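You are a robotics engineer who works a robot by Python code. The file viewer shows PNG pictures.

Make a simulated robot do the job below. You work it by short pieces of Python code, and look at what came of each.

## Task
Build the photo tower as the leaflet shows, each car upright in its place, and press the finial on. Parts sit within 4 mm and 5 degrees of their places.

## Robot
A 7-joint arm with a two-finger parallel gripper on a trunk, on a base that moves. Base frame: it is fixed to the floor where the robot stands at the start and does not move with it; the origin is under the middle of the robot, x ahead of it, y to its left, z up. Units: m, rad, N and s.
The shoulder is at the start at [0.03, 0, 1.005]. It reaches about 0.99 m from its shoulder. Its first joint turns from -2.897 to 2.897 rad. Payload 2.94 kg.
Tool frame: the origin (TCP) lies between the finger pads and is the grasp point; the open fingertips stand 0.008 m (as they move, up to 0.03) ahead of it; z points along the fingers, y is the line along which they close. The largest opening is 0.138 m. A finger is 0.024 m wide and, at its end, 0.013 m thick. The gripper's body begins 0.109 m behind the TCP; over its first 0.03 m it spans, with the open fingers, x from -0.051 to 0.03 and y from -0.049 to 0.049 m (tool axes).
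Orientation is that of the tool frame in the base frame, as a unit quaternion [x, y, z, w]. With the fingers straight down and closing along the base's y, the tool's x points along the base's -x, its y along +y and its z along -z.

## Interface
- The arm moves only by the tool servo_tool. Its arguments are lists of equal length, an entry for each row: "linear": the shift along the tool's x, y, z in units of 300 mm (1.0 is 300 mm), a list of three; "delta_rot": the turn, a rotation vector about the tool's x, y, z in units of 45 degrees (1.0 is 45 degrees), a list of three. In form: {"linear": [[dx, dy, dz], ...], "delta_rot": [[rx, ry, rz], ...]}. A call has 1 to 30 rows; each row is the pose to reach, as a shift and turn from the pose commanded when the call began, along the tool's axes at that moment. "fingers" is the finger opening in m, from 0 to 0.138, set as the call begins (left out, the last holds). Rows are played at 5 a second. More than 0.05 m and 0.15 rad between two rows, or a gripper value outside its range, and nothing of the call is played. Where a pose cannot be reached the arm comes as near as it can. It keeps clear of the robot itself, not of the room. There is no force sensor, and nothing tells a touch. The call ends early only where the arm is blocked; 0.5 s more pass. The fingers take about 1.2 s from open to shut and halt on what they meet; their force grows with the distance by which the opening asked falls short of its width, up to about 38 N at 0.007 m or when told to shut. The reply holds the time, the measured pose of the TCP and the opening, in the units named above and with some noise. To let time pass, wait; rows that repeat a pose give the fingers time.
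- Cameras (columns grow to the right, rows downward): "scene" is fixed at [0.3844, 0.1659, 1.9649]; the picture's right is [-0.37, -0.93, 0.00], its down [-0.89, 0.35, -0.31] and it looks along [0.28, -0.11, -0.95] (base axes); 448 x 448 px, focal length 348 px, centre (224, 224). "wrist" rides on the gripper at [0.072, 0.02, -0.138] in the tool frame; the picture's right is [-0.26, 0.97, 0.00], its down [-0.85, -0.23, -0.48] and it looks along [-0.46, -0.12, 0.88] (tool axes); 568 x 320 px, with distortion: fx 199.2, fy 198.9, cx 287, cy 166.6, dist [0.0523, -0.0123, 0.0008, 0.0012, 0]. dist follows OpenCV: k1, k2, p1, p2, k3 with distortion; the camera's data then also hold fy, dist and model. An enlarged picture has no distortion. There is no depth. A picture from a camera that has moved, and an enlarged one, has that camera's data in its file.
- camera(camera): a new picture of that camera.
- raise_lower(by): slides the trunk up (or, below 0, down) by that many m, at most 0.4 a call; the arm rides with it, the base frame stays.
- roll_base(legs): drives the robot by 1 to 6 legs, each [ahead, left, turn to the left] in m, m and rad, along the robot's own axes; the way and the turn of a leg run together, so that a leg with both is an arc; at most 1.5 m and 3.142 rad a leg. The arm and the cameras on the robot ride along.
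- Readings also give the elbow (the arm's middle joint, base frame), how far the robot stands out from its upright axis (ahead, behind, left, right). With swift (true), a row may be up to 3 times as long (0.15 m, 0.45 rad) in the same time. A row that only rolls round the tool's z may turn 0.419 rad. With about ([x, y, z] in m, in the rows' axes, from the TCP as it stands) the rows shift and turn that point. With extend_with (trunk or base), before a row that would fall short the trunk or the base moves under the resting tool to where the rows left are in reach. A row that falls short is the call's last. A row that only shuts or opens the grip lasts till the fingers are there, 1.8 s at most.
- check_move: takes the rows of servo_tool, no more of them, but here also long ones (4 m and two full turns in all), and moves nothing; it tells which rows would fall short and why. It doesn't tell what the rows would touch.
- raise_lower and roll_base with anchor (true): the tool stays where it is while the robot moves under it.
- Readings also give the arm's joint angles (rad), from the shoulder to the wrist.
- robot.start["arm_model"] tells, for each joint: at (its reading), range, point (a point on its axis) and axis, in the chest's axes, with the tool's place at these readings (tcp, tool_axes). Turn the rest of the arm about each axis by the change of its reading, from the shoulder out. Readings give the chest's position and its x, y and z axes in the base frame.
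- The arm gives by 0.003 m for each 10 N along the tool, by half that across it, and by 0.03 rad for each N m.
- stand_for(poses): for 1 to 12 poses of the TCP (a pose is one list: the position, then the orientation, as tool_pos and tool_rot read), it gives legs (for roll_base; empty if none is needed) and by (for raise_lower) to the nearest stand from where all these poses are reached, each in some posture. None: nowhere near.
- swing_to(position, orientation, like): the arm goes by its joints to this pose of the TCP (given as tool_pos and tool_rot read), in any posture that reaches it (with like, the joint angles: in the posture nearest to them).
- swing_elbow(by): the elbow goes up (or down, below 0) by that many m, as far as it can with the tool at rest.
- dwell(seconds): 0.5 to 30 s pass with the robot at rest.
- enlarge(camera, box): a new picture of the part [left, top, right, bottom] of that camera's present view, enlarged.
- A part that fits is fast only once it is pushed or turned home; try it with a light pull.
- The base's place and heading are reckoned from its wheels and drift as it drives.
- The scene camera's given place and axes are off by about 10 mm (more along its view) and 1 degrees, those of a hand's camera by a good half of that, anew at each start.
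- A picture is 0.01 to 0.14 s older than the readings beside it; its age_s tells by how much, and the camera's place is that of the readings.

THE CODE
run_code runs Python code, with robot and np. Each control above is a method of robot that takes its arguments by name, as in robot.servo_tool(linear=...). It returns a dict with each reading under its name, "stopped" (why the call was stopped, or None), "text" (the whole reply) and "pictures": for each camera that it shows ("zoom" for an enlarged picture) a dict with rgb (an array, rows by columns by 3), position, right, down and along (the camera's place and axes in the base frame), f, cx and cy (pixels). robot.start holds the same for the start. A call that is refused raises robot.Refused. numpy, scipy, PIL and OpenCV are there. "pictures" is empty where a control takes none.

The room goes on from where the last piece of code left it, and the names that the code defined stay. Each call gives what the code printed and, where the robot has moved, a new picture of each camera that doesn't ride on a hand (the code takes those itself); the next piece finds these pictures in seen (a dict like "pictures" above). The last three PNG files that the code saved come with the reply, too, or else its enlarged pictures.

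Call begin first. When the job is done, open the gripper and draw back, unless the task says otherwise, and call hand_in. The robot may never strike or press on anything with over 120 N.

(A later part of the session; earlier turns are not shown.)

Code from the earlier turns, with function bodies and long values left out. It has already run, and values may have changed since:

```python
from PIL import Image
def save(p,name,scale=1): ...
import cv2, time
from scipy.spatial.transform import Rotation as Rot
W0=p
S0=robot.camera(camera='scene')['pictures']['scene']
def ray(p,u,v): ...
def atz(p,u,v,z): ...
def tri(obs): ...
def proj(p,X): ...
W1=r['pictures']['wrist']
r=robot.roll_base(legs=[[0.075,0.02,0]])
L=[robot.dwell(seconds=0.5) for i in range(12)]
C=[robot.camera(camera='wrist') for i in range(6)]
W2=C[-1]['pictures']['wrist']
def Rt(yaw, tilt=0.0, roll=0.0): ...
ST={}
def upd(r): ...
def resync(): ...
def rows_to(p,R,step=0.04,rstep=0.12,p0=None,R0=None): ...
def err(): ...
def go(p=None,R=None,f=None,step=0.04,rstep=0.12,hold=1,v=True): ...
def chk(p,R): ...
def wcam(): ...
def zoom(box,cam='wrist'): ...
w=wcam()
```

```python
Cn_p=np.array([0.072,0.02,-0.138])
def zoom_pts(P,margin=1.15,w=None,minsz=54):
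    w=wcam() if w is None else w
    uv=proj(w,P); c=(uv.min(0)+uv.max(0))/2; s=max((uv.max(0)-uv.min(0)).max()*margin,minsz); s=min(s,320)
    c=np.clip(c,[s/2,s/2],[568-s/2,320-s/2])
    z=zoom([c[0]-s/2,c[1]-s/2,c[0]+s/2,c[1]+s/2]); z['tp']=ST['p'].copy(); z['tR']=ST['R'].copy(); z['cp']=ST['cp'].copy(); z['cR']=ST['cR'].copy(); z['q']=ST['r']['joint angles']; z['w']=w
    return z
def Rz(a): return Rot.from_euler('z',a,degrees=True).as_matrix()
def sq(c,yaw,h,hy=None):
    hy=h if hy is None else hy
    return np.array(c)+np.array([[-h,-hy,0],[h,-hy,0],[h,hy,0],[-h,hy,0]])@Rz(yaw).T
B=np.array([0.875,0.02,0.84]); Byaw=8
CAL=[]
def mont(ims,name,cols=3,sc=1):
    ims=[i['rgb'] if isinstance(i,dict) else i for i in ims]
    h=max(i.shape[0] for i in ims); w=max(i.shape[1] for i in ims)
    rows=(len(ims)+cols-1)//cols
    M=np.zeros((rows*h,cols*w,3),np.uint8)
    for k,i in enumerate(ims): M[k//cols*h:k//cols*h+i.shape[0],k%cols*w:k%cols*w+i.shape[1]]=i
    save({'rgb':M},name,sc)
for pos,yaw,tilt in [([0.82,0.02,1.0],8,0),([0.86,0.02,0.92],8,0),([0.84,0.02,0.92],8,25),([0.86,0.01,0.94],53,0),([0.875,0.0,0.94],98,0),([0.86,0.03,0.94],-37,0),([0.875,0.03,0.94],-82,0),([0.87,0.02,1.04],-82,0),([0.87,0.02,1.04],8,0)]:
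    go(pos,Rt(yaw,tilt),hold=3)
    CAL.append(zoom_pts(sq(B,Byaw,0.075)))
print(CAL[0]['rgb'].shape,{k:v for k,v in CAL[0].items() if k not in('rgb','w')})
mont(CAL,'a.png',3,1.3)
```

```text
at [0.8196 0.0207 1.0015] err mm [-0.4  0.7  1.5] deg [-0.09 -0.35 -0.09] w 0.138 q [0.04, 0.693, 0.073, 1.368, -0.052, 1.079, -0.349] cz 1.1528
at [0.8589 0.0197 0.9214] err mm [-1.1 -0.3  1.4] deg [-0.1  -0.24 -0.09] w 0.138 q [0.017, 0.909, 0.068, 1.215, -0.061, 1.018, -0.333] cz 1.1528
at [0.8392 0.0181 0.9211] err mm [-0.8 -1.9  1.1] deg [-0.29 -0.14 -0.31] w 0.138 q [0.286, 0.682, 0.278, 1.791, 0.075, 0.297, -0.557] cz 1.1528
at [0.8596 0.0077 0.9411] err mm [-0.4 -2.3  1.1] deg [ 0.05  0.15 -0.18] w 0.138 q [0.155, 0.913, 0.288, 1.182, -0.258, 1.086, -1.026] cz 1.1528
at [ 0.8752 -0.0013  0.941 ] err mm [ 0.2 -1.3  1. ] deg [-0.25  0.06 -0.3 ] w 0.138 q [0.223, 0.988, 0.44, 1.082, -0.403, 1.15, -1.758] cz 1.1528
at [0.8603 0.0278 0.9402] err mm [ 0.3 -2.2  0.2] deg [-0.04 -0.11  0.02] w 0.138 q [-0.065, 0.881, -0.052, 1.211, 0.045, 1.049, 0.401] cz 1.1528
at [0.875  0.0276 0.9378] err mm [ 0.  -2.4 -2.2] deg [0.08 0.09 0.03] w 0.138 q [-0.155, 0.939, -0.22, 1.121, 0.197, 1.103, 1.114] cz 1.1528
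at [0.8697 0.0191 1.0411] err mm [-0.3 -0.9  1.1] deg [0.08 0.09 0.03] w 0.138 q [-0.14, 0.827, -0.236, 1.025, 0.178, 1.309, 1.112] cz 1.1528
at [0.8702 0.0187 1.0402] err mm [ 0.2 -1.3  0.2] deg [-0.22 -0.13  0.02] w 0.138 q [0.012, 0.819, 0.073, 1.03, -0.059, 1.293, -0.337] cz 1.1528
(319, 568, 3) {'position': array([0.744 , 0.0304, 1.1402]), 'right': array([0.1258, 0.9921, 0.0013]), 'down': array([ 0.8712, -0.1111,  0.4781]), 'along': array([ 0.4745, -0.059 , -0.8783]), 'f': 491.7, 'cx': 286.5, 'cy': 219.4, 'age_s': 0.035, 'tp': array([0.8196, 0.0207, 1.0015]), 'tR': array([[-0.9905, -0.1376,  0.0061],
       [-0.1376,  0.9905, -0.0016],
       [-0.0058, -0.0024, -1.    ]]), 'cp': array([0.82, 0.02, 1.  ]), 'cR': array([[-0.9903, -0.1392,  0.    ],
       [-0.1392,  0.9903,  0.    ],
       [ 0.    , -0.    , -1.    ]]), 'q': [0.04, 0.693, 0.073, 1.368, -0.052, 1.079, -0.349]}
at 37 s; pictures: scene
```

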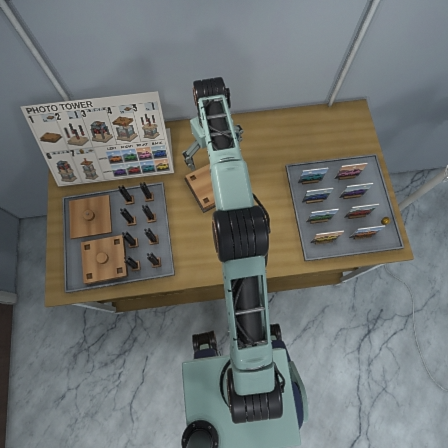

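View /workdir/runs/start0/a.png

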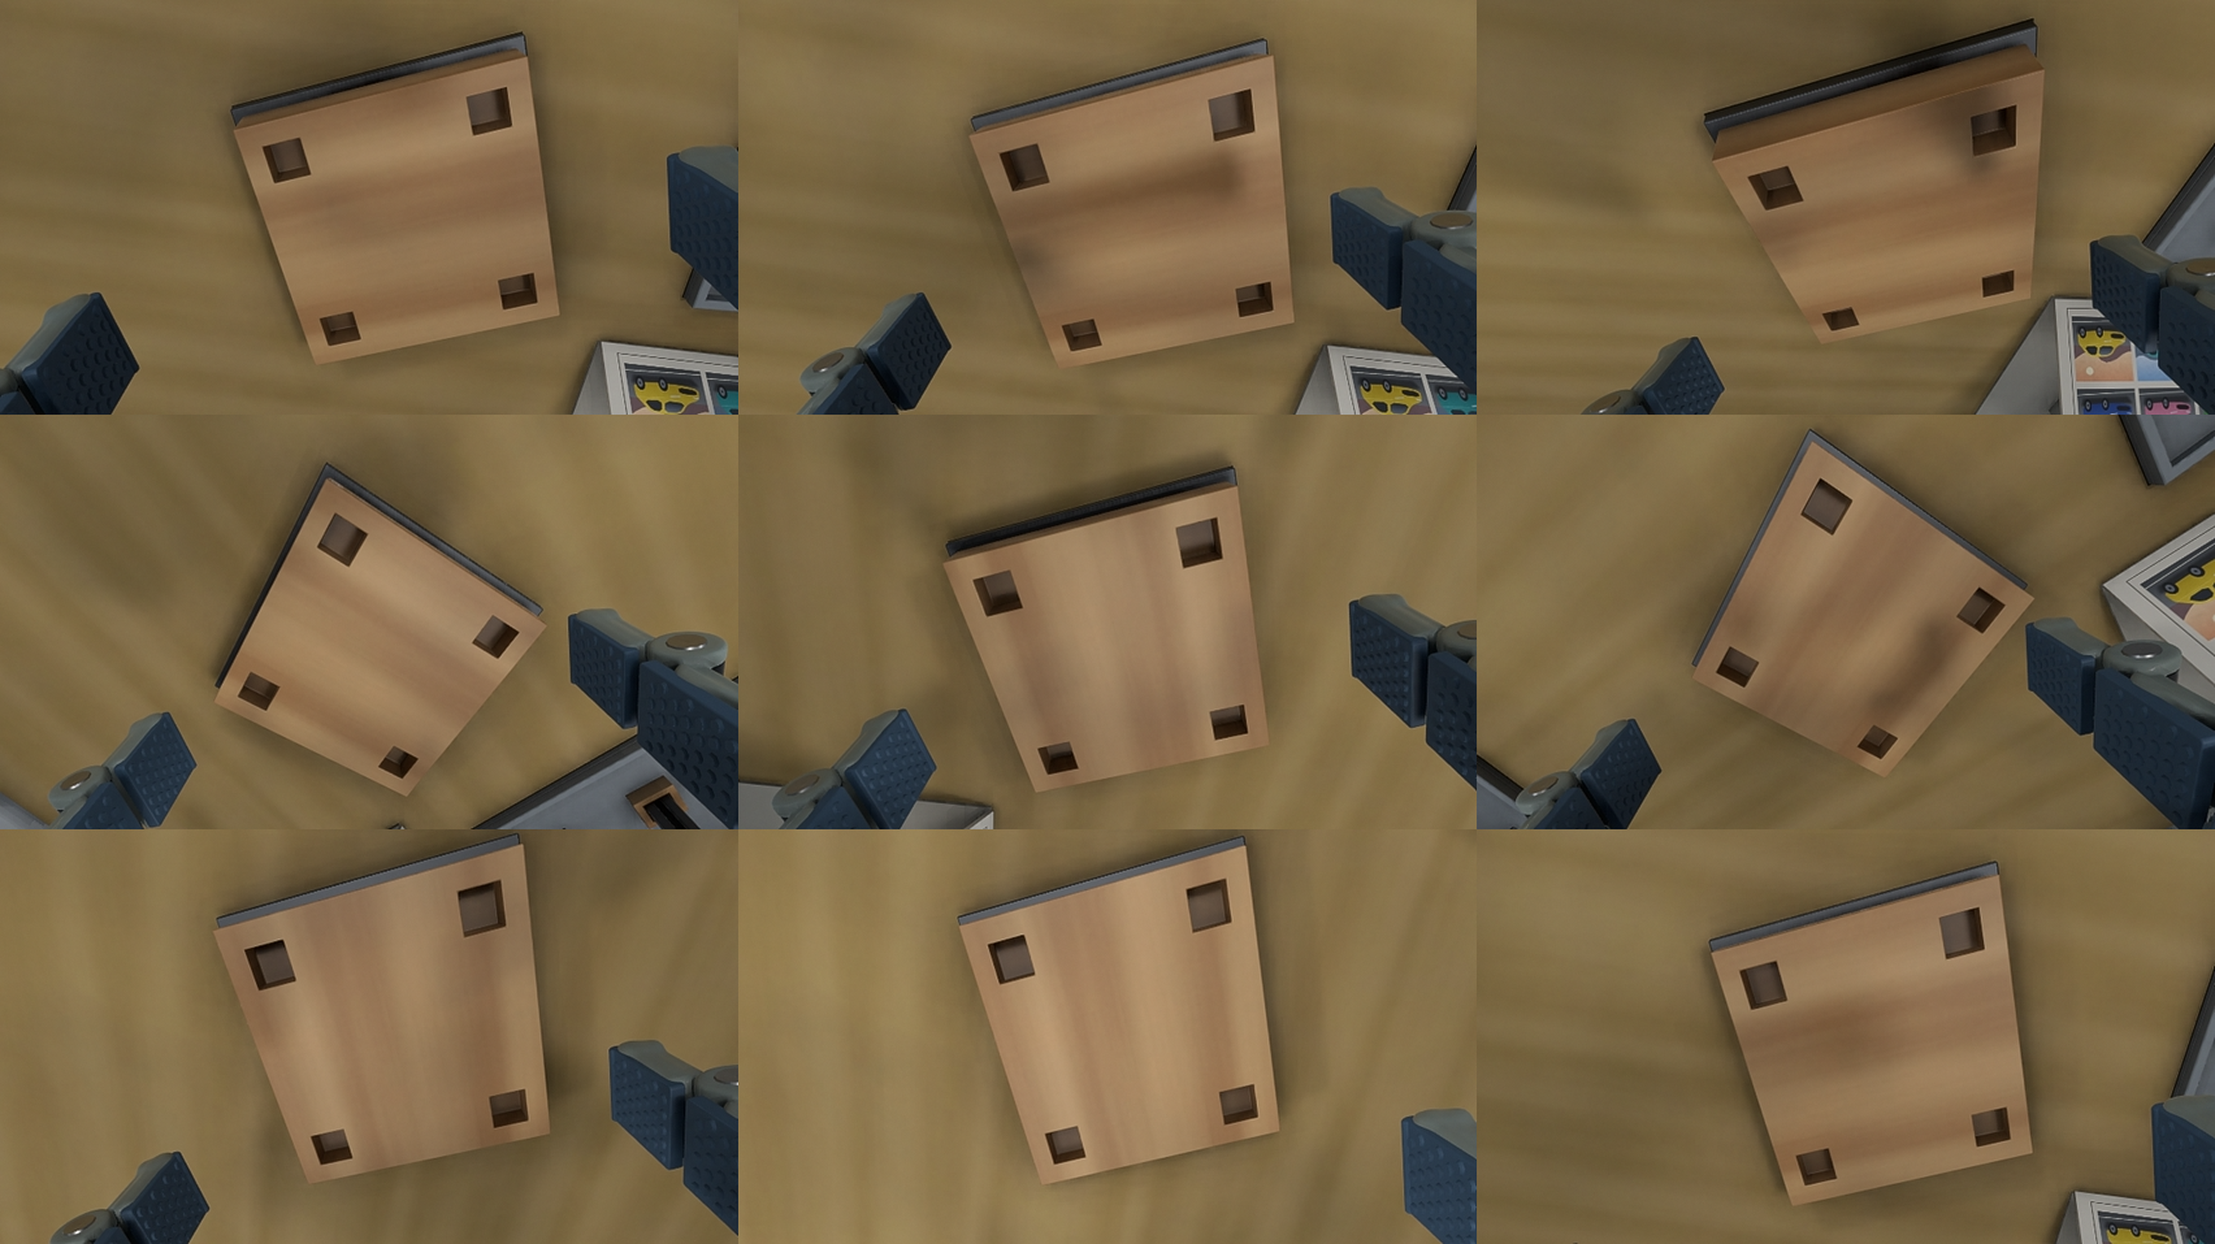

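```python
from scipy.optimize import least_squares
from scipy import ndimage as ndi
HE=np.zeros(6)  # rotvec, translation in camera axes
def camM(p,he=None):
    he=HE if he is None else he
    M=np.stack([p['right'],p['down'],p['along']],1)
    U,_,Vt=np.linalg.svd(M); M=U@Vt
    return M@Rot.from_rotvec(he[:3]).as_matrix(), np.array(p['position'])+M@he[3:]
def cor(p,he=None):
    M,o=camM(p,he); q=dict(p); q.update(right=M[:,0],down=M[:,1],along=M[:,2],position=o); return q
def samp(img,uv):
    return ndi.map_coordinates(img,[uv[...,1],uv[...,0]],order=1,mode='nearest')
def gray(p,s=0.7): return ndi.gaussian_filter(p['rgb'].astype(float).mean(2),s)
def find_edges(p,segs,rng=4,n=8,pol=None,thr=3,img=None,trim=0.15):
    # segs: list of (A,B) 3D; returns list of (segidx,uv) ; pol[i]=+1: brighter towards the normal (-dy,dx)
    g=gray(p) if img is None else img; out=[]
    H,W=g.shape
    for i,(A,Bb) in enumerate(segs):
        a,b=proj(p,np.array([A,Bb])); L=np.linalg.norm(b-a)
        if L<3: continue
        t=(b-a)/L; nn=np.array([-t[1],t[0]])
        for s in np.linspace(trim,1-trim,n):
            c=a+(b-a)*s
            if not(3<c[0]<W-3 and 3<c[1]<H-3): continue
            ds=np.arange(-rng-0.5,rng+0.51,0.25)
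            pr=np.mean([samp(g,c+ds[:,None]*nn+k*t) for k in(-1,0,1)],0)
            gr=pr[4:]-pr[:-4]; dd=ds[2:-2]
            gr=np.abs(gr) if pol is None or pol[i]==0 else gr*pol[i]
            j=gr.argmax()
            if gr[j]<thr or j==0 or j==len(gr)-1: continue
            lo=max(0,j-3);hi=min(len(gr),j+4); ww=np.clip(gr[lo:hi]-0.6*gr[j],0,None)
            out.append((i,c+nn*(ww@dd[lo:hi])/ww.sum()))
    return out
def edge_res(p,segs,E):
    if not E: return np.zeros(0)
    S=np.array(segs); uv=proj(p,S.reshape(-1,3)).reshape(-1,2,2)
    idx=np.array([e[0] for e in E]); q=np.array([e[1] for e in E])
    a=uv[idx,0]; t=uv[idx,1]-a; t/=np.linalg.norm(t,axis=1)[:,None]
    return (q-a)[:,0]*-t[:,1]+(q-a)[:,1]*t[:,0]
def loop(P): return [(P[i],P[(i+1)%len(P)]) for i in range(len(P))]
def hole_segs(c,yaw,s,h):
    S=[]
    for hc in sq(c,yaw,s): S+=loop(sq(hc,yaw,h))
    return S
def draw(p,segs,sc=2,col=(0,255,0),pts=None,im=None):
    if im is None: im=cv2.resize(p['rgb'],None,fx=sc,fy=sc,interpolation=cv2.INTER_CUBIC).copy()
    for A,Bb in segs:
        a,b=(proj(p,np.array([A,Bb]))+0.5)*sc-0.5
        if max(np.abs(a).max(),np.abs(b).max())<1e4: cv2.line(im,tuple((a*16).astype(int).tolist()),tuple((b*16).astype(int).tolist()),col,1,cv2.LINE_AA,4)
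    if pts is not None:
        for q in pts: cv2.circle(im,tuple((((np.array(q)+0.5)*sc-0.5)*16).astype(int).tolist()),24,(255,0,0),-1,cv2.LINE_AA,4)
    return im
# initial: hole centres picked from the montage
mc=[[(286,160),(489,110),(518,291),(340,328)],[(1025,167),(1231,114),(1254,299),(1082,335)],[(1775,188),(1993,130),(1998,284),(1840,319)],
[(342,539),(495,637),(398,762),(259,690)],[(997,592),(1199,543),(1229,722),(1057,758)],[(1826,505),(1981,610),(1877,742),(1737,666)],
[(270,964),(481,908),(508,1108),(331,1146)],[(1011,959),(1209,905),(1238,1104),(1065,1144)],[(1763,985),(1962,934),(1990,1126),(1816,1166)]]
obs=[]
for k,(p,m) in enumerate(zip(CAL,mc)):
    m=(np.array(m)+0.5)/1.3-0.5-[k%3*568,k//3*319]
    uv=proj(p,sq(B,Byaw,0.049))
    obs.append(np.array([m[np.linalg.norm(m-u,axis=1).argmin()] for u in uv]))
def f(x):
    return np.concatenate([(proj(cor(p,x[:6]),sq(x[6:9],x[9],x[10]))-o).ravel() for p,o in zip(CAL,obs)])
s=least_squares(f,np.r_[np.zeros(6),B,Byaw,0.049]); print(s.x,np.std(s.fun)); x=s.x
print(s.fun.reshape(9,4,2).mean(1))
x=np.r_[x,0.009]
for it,rg in enumerate([5,3,2]):
    Es=[]
    for p in CAL:
        # per-view shift for the search
        pc=cor(p,x[:6]); Es.append(find_edges(pc,hole_segs(x[6:9],x[9],x[10],x[11]),rng=max(rg,4),pol=[1]*16))
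    def f(x): return np.concatenate([edge_res(cor(p,x[:6]),hole_segs(x[6:9],x[9],x[10],x[11]),E) for p,E in zip(CAL,Es)])
    s=least_squares(f,x,loss='soft_l1'); x=s.x; print(x,np.std(s.fun),len(s.fun))
XC=x
mont([draw(cor(p,x[:6]),hole_segs(x[6:9],x[9],x[10],x[11]),sc=1,pts=None) for p in CAL[:6]],'a.png',2,1)
```

```text
[ 0.0096 -0.0106  0.001   0.0014  0.004   0.0044  0.879   0.0298  0.8351  6.1553  0.0497] 0.7344811167822969
[[-0.0857 -0.0112]
 [ 0.8249 -0.423 ]
 [ 0.1277 -0.2002]
 [-1.4408 -0.2558]
 [ 1.0298 -0.0169]
 [ 0.2472  0.8822]
 [-0.7119  0.1068]
 [ 0.1526 -0.7016]
 [-0.1758  0.6881]]
[ 0.0075 -0.0086 -0.0012  0.0008  0.0032  0.0037  0.879   0.0298  0.8351  6.3741  0.0497  0.0095] 0.6724774092346144 1152
[ 0.0075 -0.0086 -0.0012  0.0008  0.0032  0.0037  0.879   0.0298  0.8351  6.374   0.0497  0.0095] 0.6717662518196236 1152
[ 0.0075 -0.0086 -0.0012  0.0008  0.0032  0.0037  0.879   0.0298  0.8351  6.3746  0.0497  0.0095] 0.6718390352558742 1152
at 37 s; pictures: a.png
```

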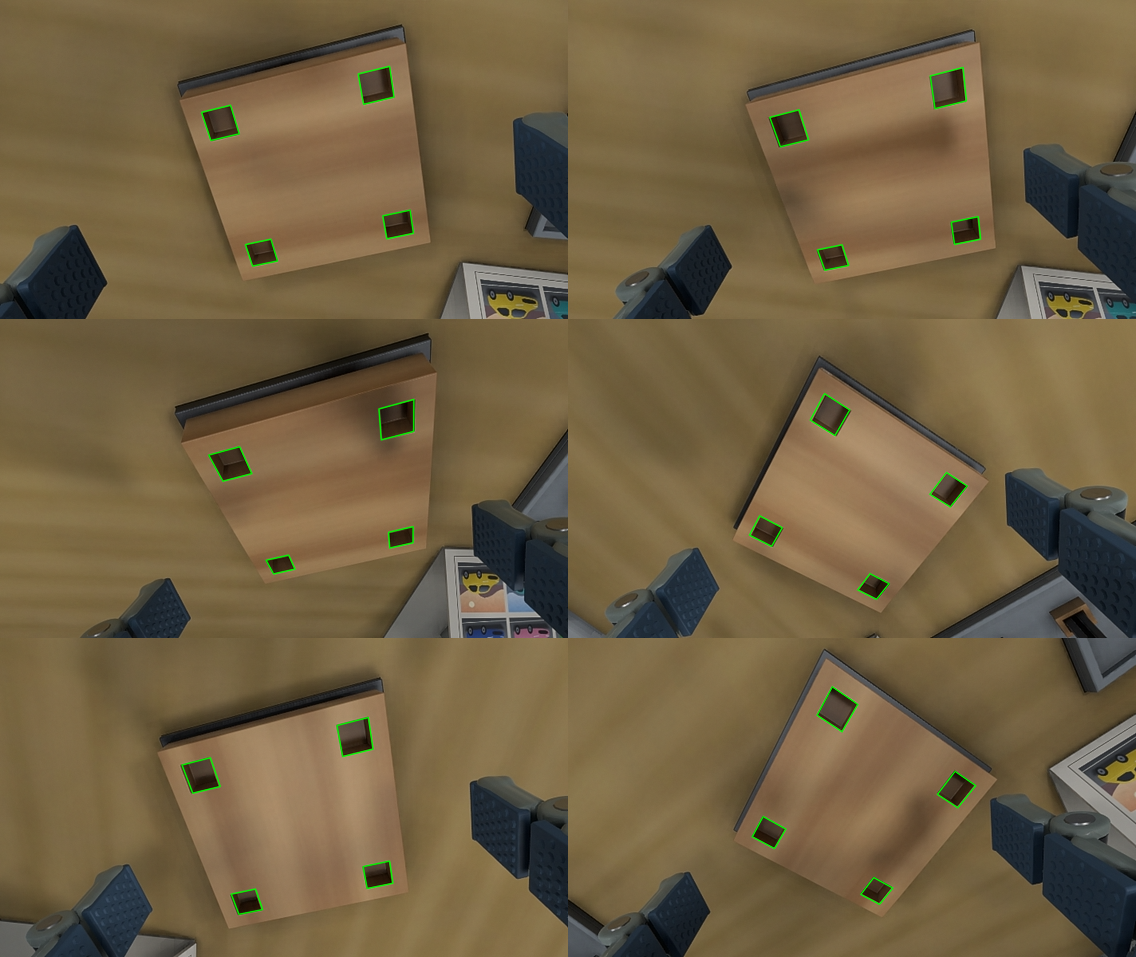

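```python
HE=XC[:6].copy(); B=XC[6:9].copy(); Byaw=XC[9]; HS=XC[10]; HH=XC[11]
# rough post tops from the scene
k=75/896
tops_sc=[(100+273*k,205+68*k),(100+535*k,205+27*k),(100+297*k,205+351*k),(100+564*k,205+308*k),(100+320*k,205+648*k),(100+594*k,205+603*k)]
for uv in tops_sc: print(atz(S0,*uv,0.905))
go([0.74,0.24,1.04],Rt(-15),hold=3)
w=wcam(); save(w,'a.png',2); PV=[w]
```

```text
[0.8635 0.3283 0.905 ]
[0.8488 0.2587 0.905 ]
[0.7845 0.3451 0.905 ]
[0.7698 0.2757 0.905 ]
[0.7053 0.3625 0.905 ]
[0.6905 0.2928 0.905 ]
at [0.7414 0.2374 1.038 ] err mm [ 1.4 -2.6 -2. ] deg [-0.08  0.24 -0.4 ] w 0.138 q [-0.372, 0.422, 0.047, 1.707, -0.024, 1.016, 0.443] cz 1.1528
at 39 s; pictures: scene, a.png
```

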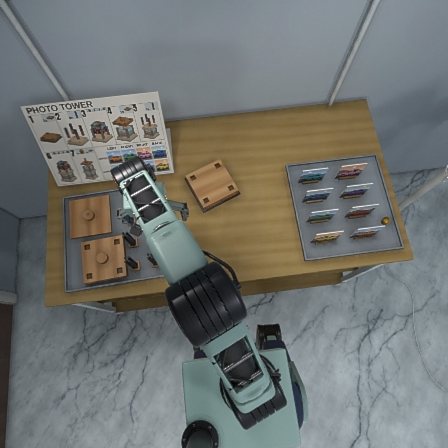

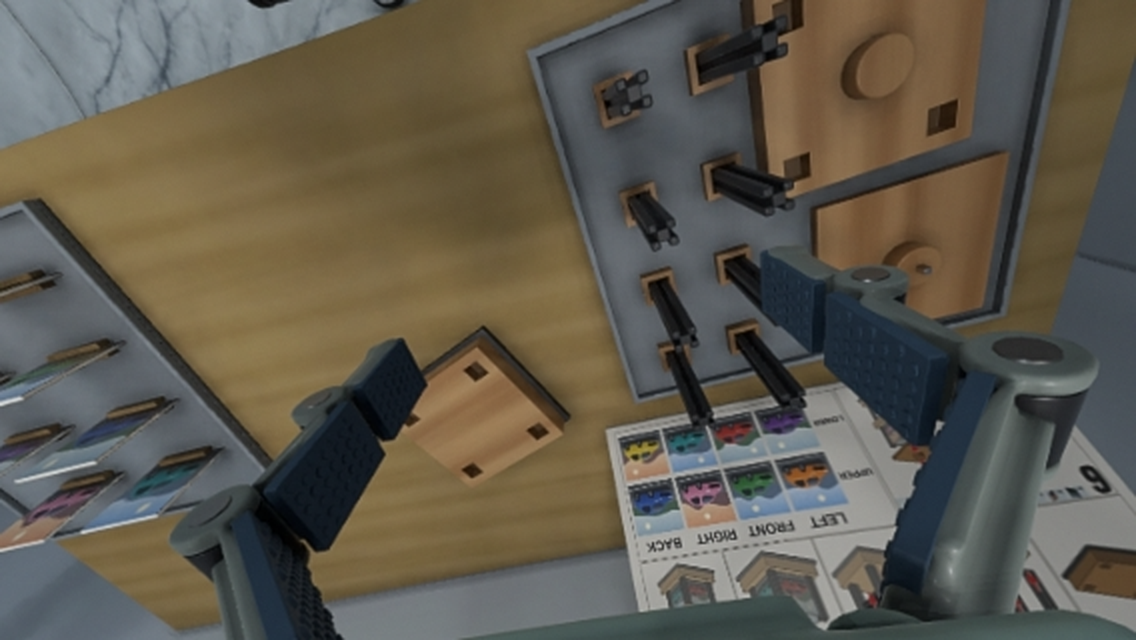

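```python
def tric(obs): return tri([(cor(p),u,v) for p,u,v in obs])
print(tri([(S0,*tops_sc[5]),(cor(w),631/2,93/2)]))
print(tri([(S0,*tops_sc[3]),(cor(w),662/2,234/2)]))
PZ=[]
P0=np.array([0.695,0.298,0.91]); P1=np.array([0.775,0.28,0.91])
PZ.append(zoom_pts(np.array([P0-0.02,P0+0.02,P1-0.02,P1+0.02])))
go([0.70,0.30,1.0],Rt(-15),hold=3)
PZ.append(zoom_pts(np.array([P0-0.02,P0+0.02,P1-0.02,P1+0.02]))); PV.append(PZ[-1]['w'])
go([0.70,0.28,0.99],Rt(-15,20),hold=3)
PZ.append(zoom_pts(np.array([P0-0.02,P0+0.02,P1-0.02,P1+0.02]))); PV.append(PZ[-1]['w'])
save(PZ[0],'a.png',2);save(PZ[1],'b.png',2);save(PZ[2],'c.png',2)
```

```text
(array([0.685 , 0.2972, 0.9247]), [0.00668876071064743, 0.0066887607106473936])
(array([0.8121, 0.2916, 0.7783]), [0.00460274004249357, 0.004602740042493375])
at [0.699  0.2981 0.9995] err mm [-1.  -1.9 -0.5] deg [-0.21  0.14 -0.17] w 0.138 q [-0.489, 0.415, 0.073, 1.854, -0.04, 0.878, 0.595] cz 1.1528
at [0.6994 0.2783 0.9893] err mm [-0.6 -1.7 -0.7] deg [-0.01  0.01 -0.18] w 0.138 q [-0.726, 0.276, -0.105, 2.168, -0.422, 0.45, 1.002] cz 1.1528
at 41 s; pictures: scene, a.png, b.png, c.png
```

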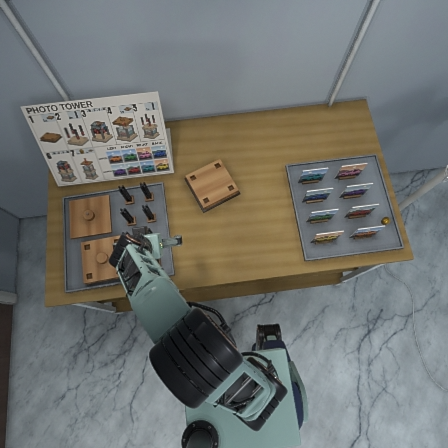

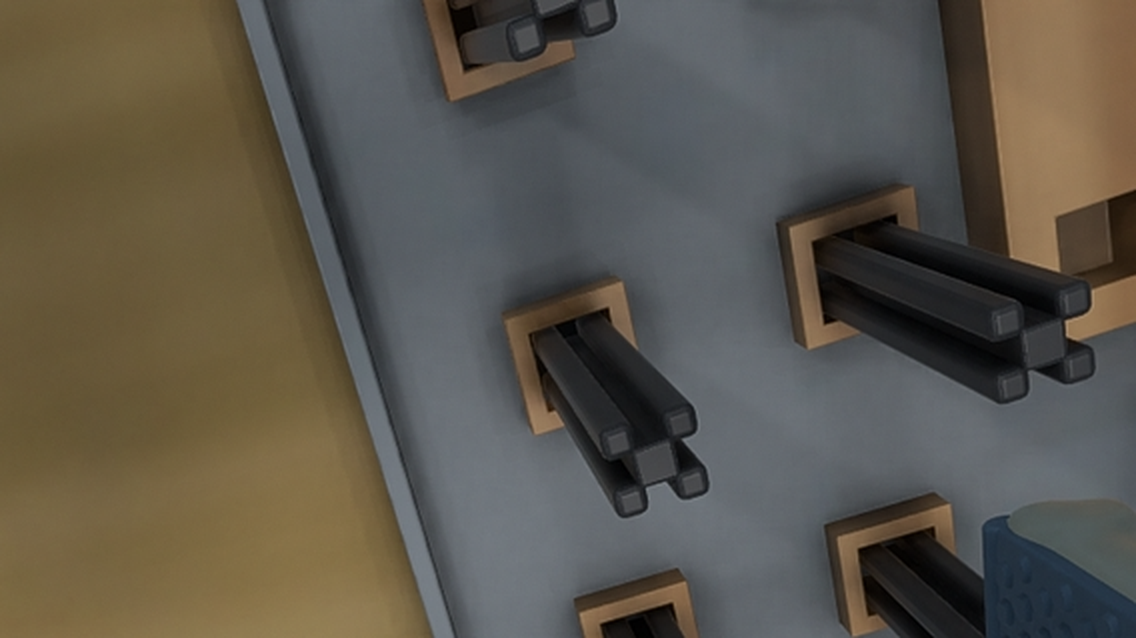

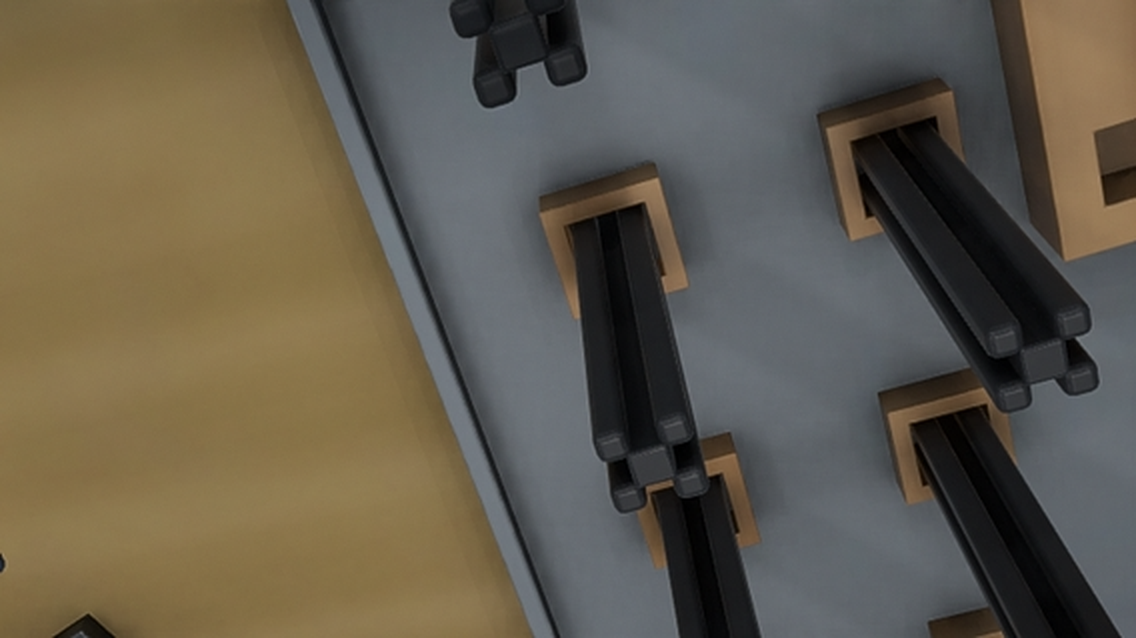

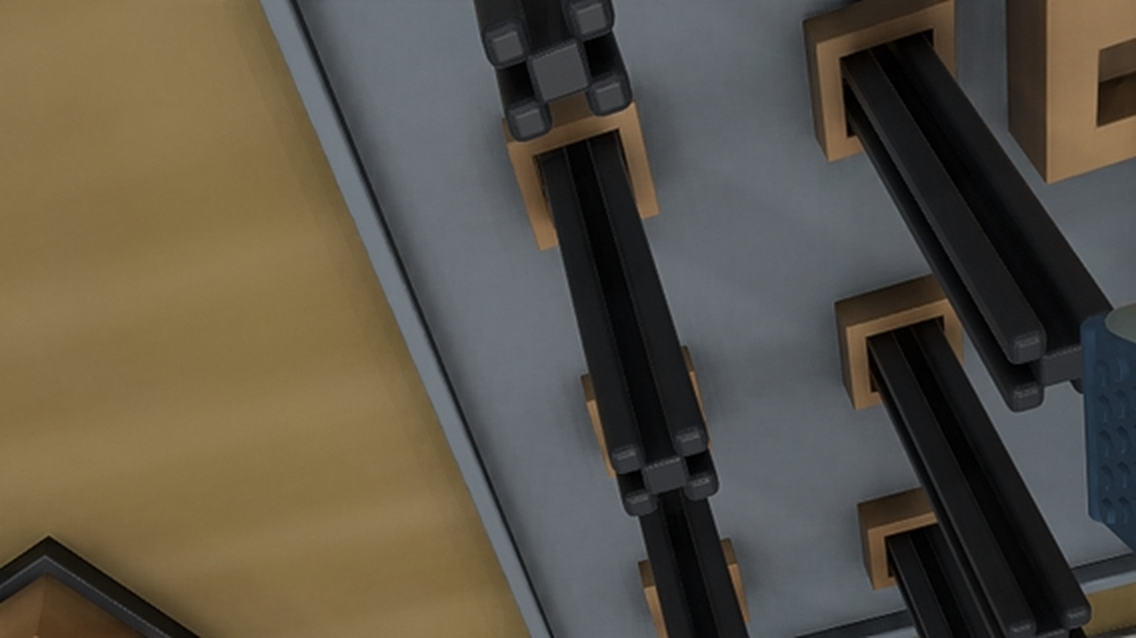

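```python
def u2(u,v,s=2): return ((u+0.5)/s-0.5,(v+0.5)/s-0.5)
def T(ps,uvs,s=2): 
    x,e=tri([(cor(p),*u2(*uv,s)) for p,uv in zip(ps,uvs) if uv is not None]); print(x,np.round(np.array(e)*1000,2)); return x
c=T(PZ,[(656,462),(652,464),(665,472)])
bars=[T(PZ,uvs) for uvs in zip([(616,440),(680,420),(691,481),(630,499)],[(610,446),(676,429),(690,481),(627,496)],[(625,457),(690,439),(701,485),(638,501)])]
bb=np.array([atz(cor(PZ[0]),*u2(*uv),c[2]) for uv in [(616,440),(680,420),(691,481),(630,499)]]); print(np.diff(np.r_[bb,bb[:1]],axis=0))
T(PZ,[(535,434),(577,318),(542,249)]);T(PZ,[(622,287),(657,177),(637,106)]);T(PZ,[(506,319),(540,211),None]);T(PZ,[None,(688,287),(659,214)])
c2=T(PZ,[(1044,342),(1044,359),(1062,364)])
c0=T(PZ,[None,(518,41),(558,71)])
# deck top corner and hole
T(PZ,[None,(1066,260),(1049,182)])
```

```text
[0.7645 0.2873 0.9172] [0.91 0.5  0.41]
[0.757  0.2826 0.9172] [0.85 0.48 0.45]
[0.7598 0.2944 0.9172] [0.81 0.35 0.55]
[0.7711 0.2916 0.9173] [0.78 0.48 0.3 ]
[0.7684 0.2801 0.9171] [0.96 0.54 0.42]
[[ 0.0027  0.0118  0.    ]
 [ 0.0115 -0.0029  0.    ]
 [-0.0027 -0.0114  0.    ]
 [-0.0115  0.0025  0.    ]]
[0.7751 0.2691 0.8147] [0.35 0.42 0.18]
[0.7533 0.3043 0.8145] [0.71 1.26 0.66]
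[0.7453 0.2758 0.8166] [0.64 0.64]
[0.7808 0.2975 0.8164] [0.46 0.46]
[0.7797 0.3562 0.9179] [0.87 0.71 0.17]
[0.6854 0.3051 0.9177] [0.07 0.07]
[0.8128 0.3789 0.8312] [0.63 0.63]
at 41 s; pictures: none, as the robot has not moved
```

```python
go([0.70,0.26,1.03],Rt(-12.6,15),f=0.017,hold=8)
w=wcam(); FZ=zoom([220,130,380,290]); save(FZ,'a.png',2)
go(f=0.0,hold=5)
FZ0=zoom([220,130,380,290]); save(FZ0,'b.png',2)
# hole depth and plate size
def plate_fit():
    x=np.array([0.071])
    for rg in (6,3):
        Es=[find_edges(cor(p),loop(sq(B,Byaw,x[0])),rng=rg,n=20) for p in CAL]
        s=least_squares(lambda x:np.concatenate([edge_res(cor(p),loop(sq(B,Byaw,x[0])),E) for p,E in zip(CAL,Es)]),x,loss='soft_l1'); x=s.x
    return x
print(plate_fit())
ims=[]
for d in (0.010,0.012,0.015):
    p=cor(CAL[1]); im=draw(p,hole_segs(B-[0,0,d],Byaw,HS,HH),sc=6)
    ims.append(im[330:720,2100:2480]); ims.append(im[580:970,1130:1510])
mont(ims[0::2]+ims[1::2],'c.png',3)
```

```text
at [0.7005 0.2577 1.0292] err mm [ 0.5 -2.3 -0.8] deg [0.03 0.2  0.21] w 0.0166 q [-0.553, 0.211, -0.014, 2.084, -0.211, 0.628, 0.661] cz 1.1528
at [0.7005 0.2577 1.0292] err mm [ 0.5 -2.3 -0.8] deg [0.03 0.2  0.21] w 0.0 q [-0.553, 0.211, -0.014, 2.084, -0.211, 0.628, 0.661] cz 1.1528
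[0.0701]
at 45 s; pictures: scene, a.png, b.png, c.png
```

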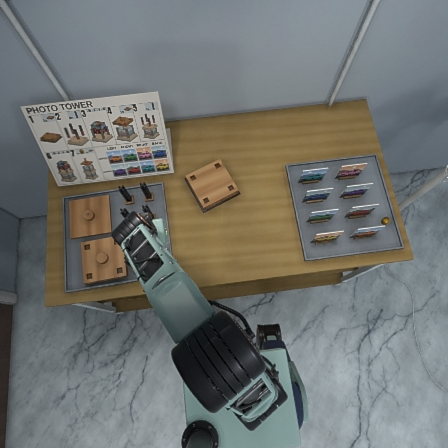

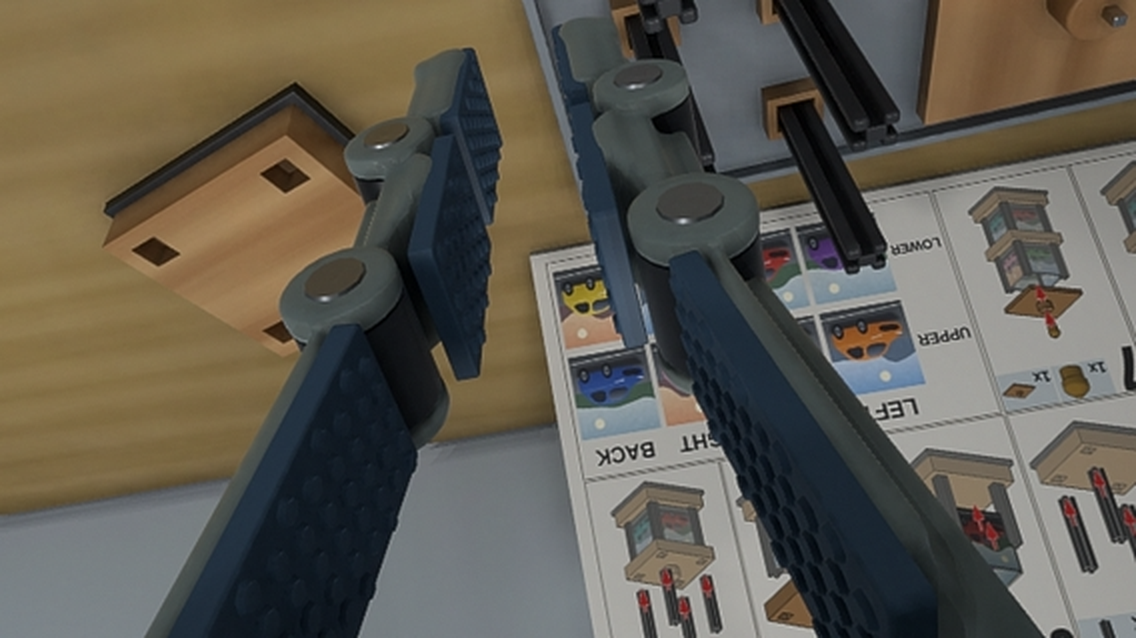

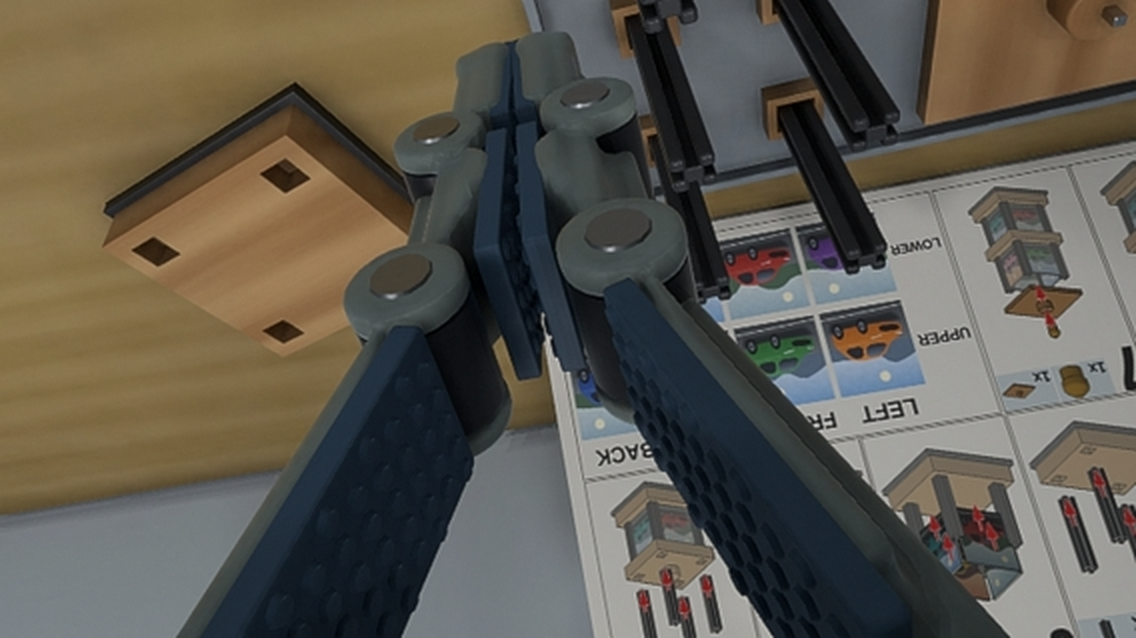

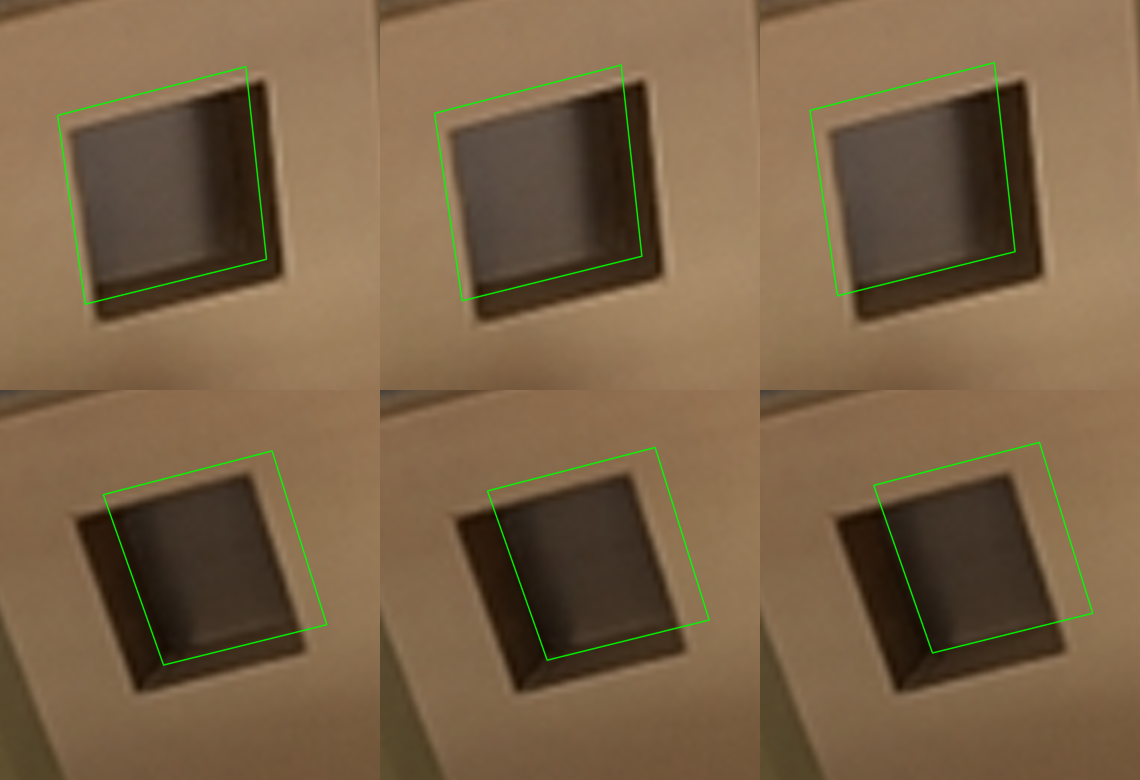

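```python
# nominal camera in the tool frame, from many readings
Ms=[];ts=[]
for p in CAL+PZ:
    M,o=camM(p,np.zeros(6)); Ms.append(p['tR'].T@M); ts.append(p['tR'].T@(o-p['tp']))
CM=Rot.from_matrix(np.array(Ms)).mean().as_matrix(); Ct=np.mean(ts,0); print(CM,Ct,np.std(ts,0))
def toolpose(p):
    M,o=camM(p,np.zeros(6)); R=M@CM.T; return o-R@Ct,R
def intool(p):
    M=CM@Rot.from_rotvec(HE[:3]).as_matrix(); o=Ct+CM@HE[3:]
    q=dict(p); q.update(right=M[:,0],down=M[:,1],along=M[:,2],position=o); return q
def atax(p,u,v,ax,val):
    o,d=ray(p,u,v); return o+d*(val-o[ax])/d[ax]
for uv in [(515,42),(512,125),(497,250),(549,236)]: print(atax(intool(FZ0),*u2(*uv),0,0.012))
for uv in [(473,50),(455,135),(432,257),(553,28),(575,125),(590,240)]: print(atax(intool(FZ),*u2(*uv),0,0.012))
print([atax(intool(FZ),*u2(*uv),0,0.012) for uv in [(416,66),(345,160),(685,85),(757,205)]])
Tyaw=-12.6
def postxy(i,j): return np.array([0.6854,0.3051,0])+Rz(Tyaw)@np.array([0.081*i,0.0705*j,0])
segs=[]
for i in range(4):
    for j in range(2):
        segs+=loop(sq(postxy(i,j)+[0,0,0.8155],Tyaw,0.0148))+loop(sq(postxy(i,j)+[0,0,0.917],Tyaw,0.0086))
Image.fromarray(draw(cor(PV[0]),segs,sc=4)[0:900,1000:1800]).save('a.png')
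```

```text
[[-0.2621 -0.8492 -0.4585]
 [ 0.965  -0.2305 -0.1248]
 [ 0.0003 -0.4752  0.8799]] [ 0.0724  0.0195 -0.138 ] [0.0009 0.0007 0.0011]
[0.012  0.0018 0.0202]
[ 0.012   0.0017 -0.0183]
[ 0.012   0.0003 -0.0529]
[ 0.012   0.007  -0.0524]
[ 0.012  -0.0073  0.0219]
[ 0.012  -0.0081 -0.0168]
[ 0.012  -0.0085 -0.0512]
[0.012  0.0099 0.0227]
[ 0.012   0.012  -0.0237]
[ 0.012   0.0121 -0.0552]
[array([ 0.012 , -0.0198,  0.0211]), array([ 0.012 , -0.0279, -0.0161]), array([ 0.012 ,  0.0301, -0.019 ]), array([ 0.012 ,  0.0322, -0.0555])]
at 45 s; pictures: a.png
```

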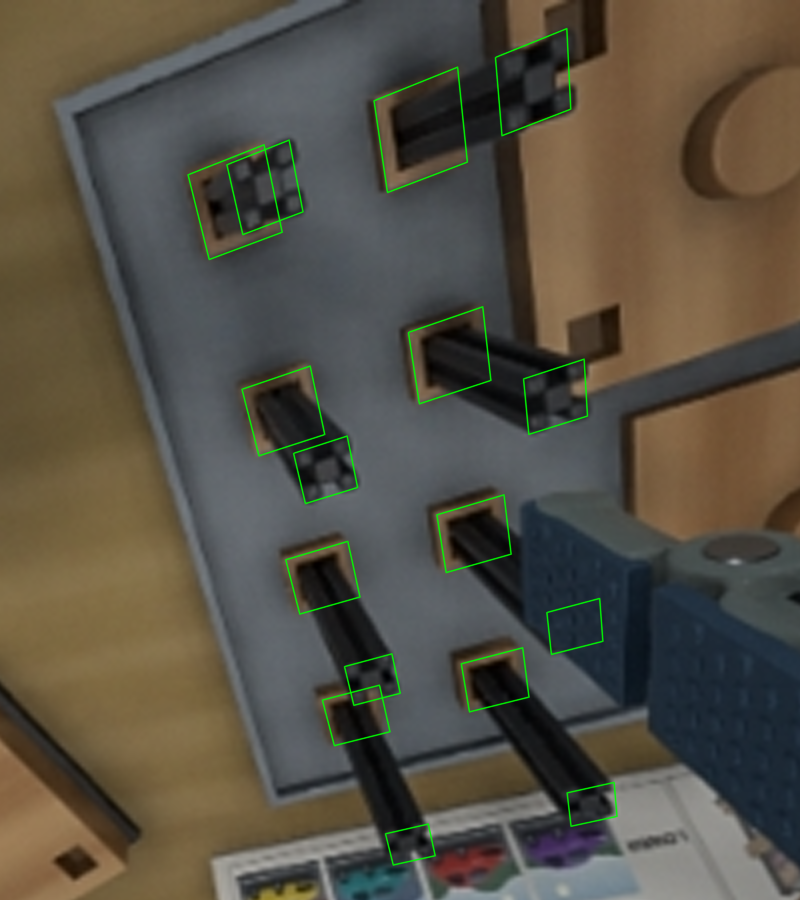

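```python
go([0.82,0.05,1.02],Rt(6),f=0.138)
for pos,yaw,tilt,roll in [([0.88,0.03,0.885],6,0,0),([0.87,0.03,0.885],6,20,0),([0.86,0.03,0.93],6,-10,0),([0.86,0.03,0.93],6,10,20),([0.86,0.03,0.93],6,10,-20),
     ([0.88,0.03,0.89],96,0,0),([0.88,0.01,0.92],96,20,0),([0.88,0.03,0.93],140,0,0),([0.88,0.03,1.03],96,0,0),([0.88,0.03,0.95],6,0,0),([0.88,0.03,0.89],-84,0,0),([0.88,0.04,0.92],-84,20,0),([0.88,0.03,0.92],-130,0,0),([0.885,0.03,0.92],-170,0,0)]:
    t=chk(pos,Rt(yaw,tilt,roll))
    if t!='every row is in reach': print('skip',t); continue
    if not go(pos,Rt(yaw,tilt,roll),hold=4): break
    CAL.append(zoom_pts(sq(B,Byaw,0.065),margin=1.05))
go([0.86,0.03,1.0],Rt(-60))
mont([draw(cor(p),hole_segs(B,Byaw,HS,HH),sc=1) for p in CAL[9:]],'a.png',4,0.6)
```

```text
at [0.8195 0.0479 1.0188] err mm [-0.5 -2.1 -1.2] deg [-0.13  0.22 -0.04] w 0.1381 q [-0.035, 0.663, 0.026, 1.367, -0.021, 1.115, -0.291] cz 1.1528
at [0.8786 0.0292 0.8828] err mm [-1.4 -0.8 -2.2] deg [-0.23  0.1  -0.04] w 0.1381 q [-0.031, 1.018, 0.024, 1.117, -0.028, 1.007, -0.297] cz 1.1528
at [0.8691 0.027  0.8845] err mm [-0.9 -3.  -0.5] deg [ 0.01 -0.19 -0.06] w 0.1381 q [0.126, 0.81, 0.154, 1.611, 0.052, 0.401, -0.438] cz 1.1528
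at [0.8599 0.0293 0.9302] err mm [-0.1 -0.7  0.2] deg [-0.17  0.1  -0.  ] w 0.1381 q [-0.058, 1.051, 0.0, 0.92, -0.054, 1.339, -0.281] cz 1.1528
at [0.8602 0.0294 0.9307] err mm [ 0.2 -0.6  0.7] deg [-0.37 -0.04 -0.06] w 0.1381 q [0.267, 0.913, 0.236, 1.265, 0.239, 0.988, -0.578] cz 1.1528
at [0.8599 0.0293 0.9297] err mm [-0.1 -0.7 -0.3] deg [-0.08 -0.13  0.08] w 0.1381 q [-0.344, 0.766, -0.255, 1.569, -0.236, 0.593, -0.028] cz 1.1528
at [0.8803 0.0285 0.8902] err mm [ 0.3 -1.5  0.2] deg [ 0.01 -0.16  0.  ] w 0.1381 q [0.154, 1.044, 0.38, 1.112, -0.377, 1.049, -1.689] cz 1.1528
at [0.8803 0.0085 0.9205] err mm [ 0.3 -1.5  0.5] deg [-0.01 -0.    0.09] w 0.1381 q [0.312, 1.201, 0.539, 0.785, -0.187, 1.368, -1.937] cz 1.1528
at [0.8801 0.0275 0.9303] err mm [ 0.1 -2.5  0.3] deg [ 0.   -0.    0.01] w 0.1381 q [0.223, 1.012, 0.531, 1.101, -0.494, 1.145, -2.4] cz 1.1528
at [0.8806 0.0282 1.0297] err mm [ 0.6 -1.8 -0.3] deg [-0. -0.  0.] w 0.1381 q [0.154, 0.885, 0.412, 0.993, -0.326, 1.319, -1.724] cz 1.1528
at [0.8809 0.0293 0.9493] err mm [ 0.9 -0.7 -0.7] deg [-0.11 -0.01  0.19] w 0.1381 q [0.002, 0.929, 0.086, 1.093, -0.079, 1.122, -0.274] cz 1.1528
at [0.8786 0.0278 0.8895] err mm [-1.4 -2.2 -0.5] deg [-0.08 -0.09 -0.09] w 0.1381 q [-0.162, 1.021, -0.234, 1.117, 0.234, 1.026, 1.131] cz 1.1528
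at [0.8789 0.0377 0.92  ] err mm [-1.1 -2.3  0. ] deg [-0.06  0.07 -0.  ] w 0.1381 q [-0.456, 0.972, -0.454, 1.241, 0.03, 0.923, 1.395] cz 1.1528
at [0.8794 0.029  0.9204] err mm [-0.6 -1.   0.4] deg [-0.2   0.16  0.05] w 0.1381 q [-0.255, 1.009, -0.421, 1.098, 0.391, 1.112, 1.859] cz 1.1528
at [0.8847 0.0279 0.9206] err mm [-0.3 -2.1  0.6] deg [-0.11 -0.01  0.1 ] w 0.1381 q [-0.309, 1.045, -0.548, 1.073, 0.515, 1.147, 2.499] cz 1.1528
at [0.8592 0.0289 0.9988] err mm [-0.8 -1.1 -1.2] deg [-0.1   0.06 -0.16] w 0.1381 q [-0.138, 0.815, -0.185, 1.162, 0.143, 1.175, 0.749] cz 1.1528
at 83 s; pictures: scene, a.png
```

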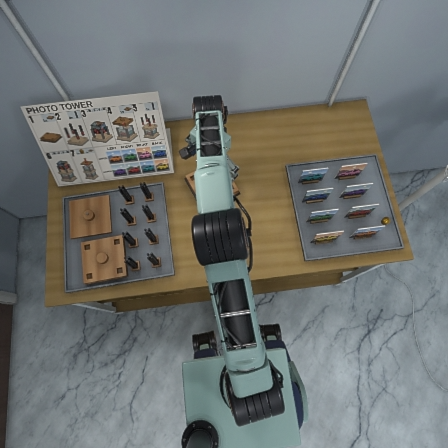

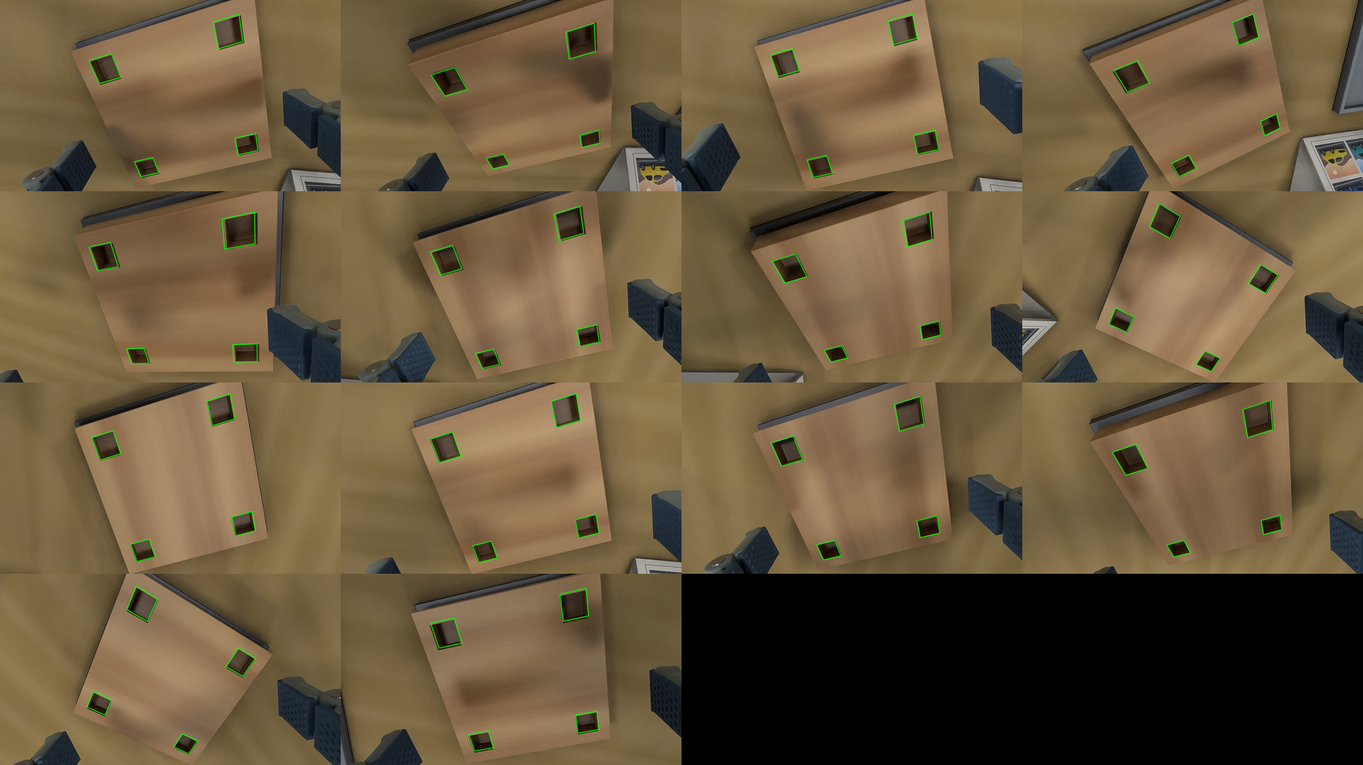

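```python
def shiftcam(p,d):
    # d: world shift (3) + world rotvec (3) about the camera
    R=Rot.from_rotvec(d[3:6]).as_matrix() if len(d)>3 else np.eye(3)
    q=dict(p); q.update(position=p['position']+d[:3],right=R@p['right'],down=R@p['down'],along=R@p['along']); return q
EE=[]
for p in CAL:
    pc=cor(p); segs=hole_segs(B,Byaw,HS,HH); d=np.zeros(6)
    for rg in (5,3,2):
        E=find_edges(shiftcam(pc,d),segs,rng=rg,pol=[1]*16,n=10)
        d=least_squares(lambda d:np.r_[edge_res(shiftcam(pc,d),segs,E)/0.3,d[:3]/0.002,d[3:]/0.01],d,loss='soft_l1').x
    EE.append(E)
def fromtool(p,tp,tR):
    M=tR@CM; q=dict(p); q.update(position=tp+tR@Ct,right=M[:,0],down=M[:,1],along=M[:,2]); return q
Ct=np.array([0.072,0.02,-0.138])
def variant(p,mode):
    if mode=='cam': return p
    if mode=='tool': return fromtool(p,p['tp'],p['tR'])
    if mode=='cmd': return fromtool(p,p['cp'],p['cR'])
    a,Ra=toolpose(p)
    if mode=='avg': return fromtool(p,(a+p['tp'])/2,Ra)
    if mode=='cmdp': return fromtool(p,p['cp'],Ra)
    if mode=='all': return fromtool(p,(a+p['tp']+2*(p['cp']+[-0.0003,-0.0015,0]))/4,Rot.from_matrix(np.array([Ra,p['tR'],p['cR']])).mean().as_matrix())
for mode in ['cam','tool','cmd','cmdp','avg','all']:
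    V=[variant(p,mode) for p in CAL]
    def f(x): return np.concatenate([edge_res(cor(p,x[:6]),hole_segs(x[6:9],x[9],x[10],x[11]),E)*np.linalg.norm(p['position']-B)/p['f']*1000 for p,E in zip(V,EE)])
    s=least_squares(f,XC); print(mode,s.x,np.std(s.fun))
    he=s.x[:6]; M=CM@Rot.from_rotvec(he[:3]).as_matrix(); o=Ct+CM@he[3:]
    q=dict(FZ0); q.update(right=M[:,0],down=M[:,1],along=M[:,2],position=o); print('   ',atax(q,*u2(515,42),0,0.012),atax(q,*u2(512,125),0,0.012))
```

```text
cam [ 0.0044 -0.     -0.0034 -0.0016  0.0008  0.0057  0.8788  0.0298  0.8327  6.6786  0.0497  0.0095] 0.5230058981359451
    [0.012  0.0014 0.0245] [ 0.012   0.001  -0.0139]
tool [ 0.001   0.0047 -0.0071 -0.0026 -0.      0.0075  0.8791  0.0306  0.8342  7.0058  0.0491  0.0094] 0.5023392855559122
    [0.012  0.0011 0.0248] [ 0.012   0.0007 -0.013 ]
cmd [-0.0032  0.0158 -0.0257 -0.0046 -0.0009  0.0067  0.8791  0.0323  0.8336  8.2553  0.0494  0.0094] 0.6311166843982704
    [0.012  0.0005 0.026 ] [ 0.012   0.0001 -0.0119]
cmdp [-0.0011  0.0152 -0.0224 -0.0045 -0.0006  0.0071  0.8791  0.0321  0.8336  8.0354  0.0493  0.0094] 0.596110311735465
    [0.012  0.0005 0.0259] [ 0.012  0.    -0.012]
avg [ 0.0028  0.0013 -0.0043 -0.0019  0.0004  0.0064  0.8789  0.0302  0.8333  6.7562  0.0495  0.0095] 0.361936253700578
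    [0.012  0.0012 0.0248] [ 0.012   0.0009 -0.0134]
all [ 0.0003  0.0092 -0.0152 -0.0034 -0.0002  0.007   0.8789  0.0304  0.8336  7.5289  0.0493  0.0094] 0.381265826277776
    [0.012  0.0009 0.0252] [ 0.012   0.0004 -0.0127]
at 83 s; pictures: none, as the robot has not moved
```

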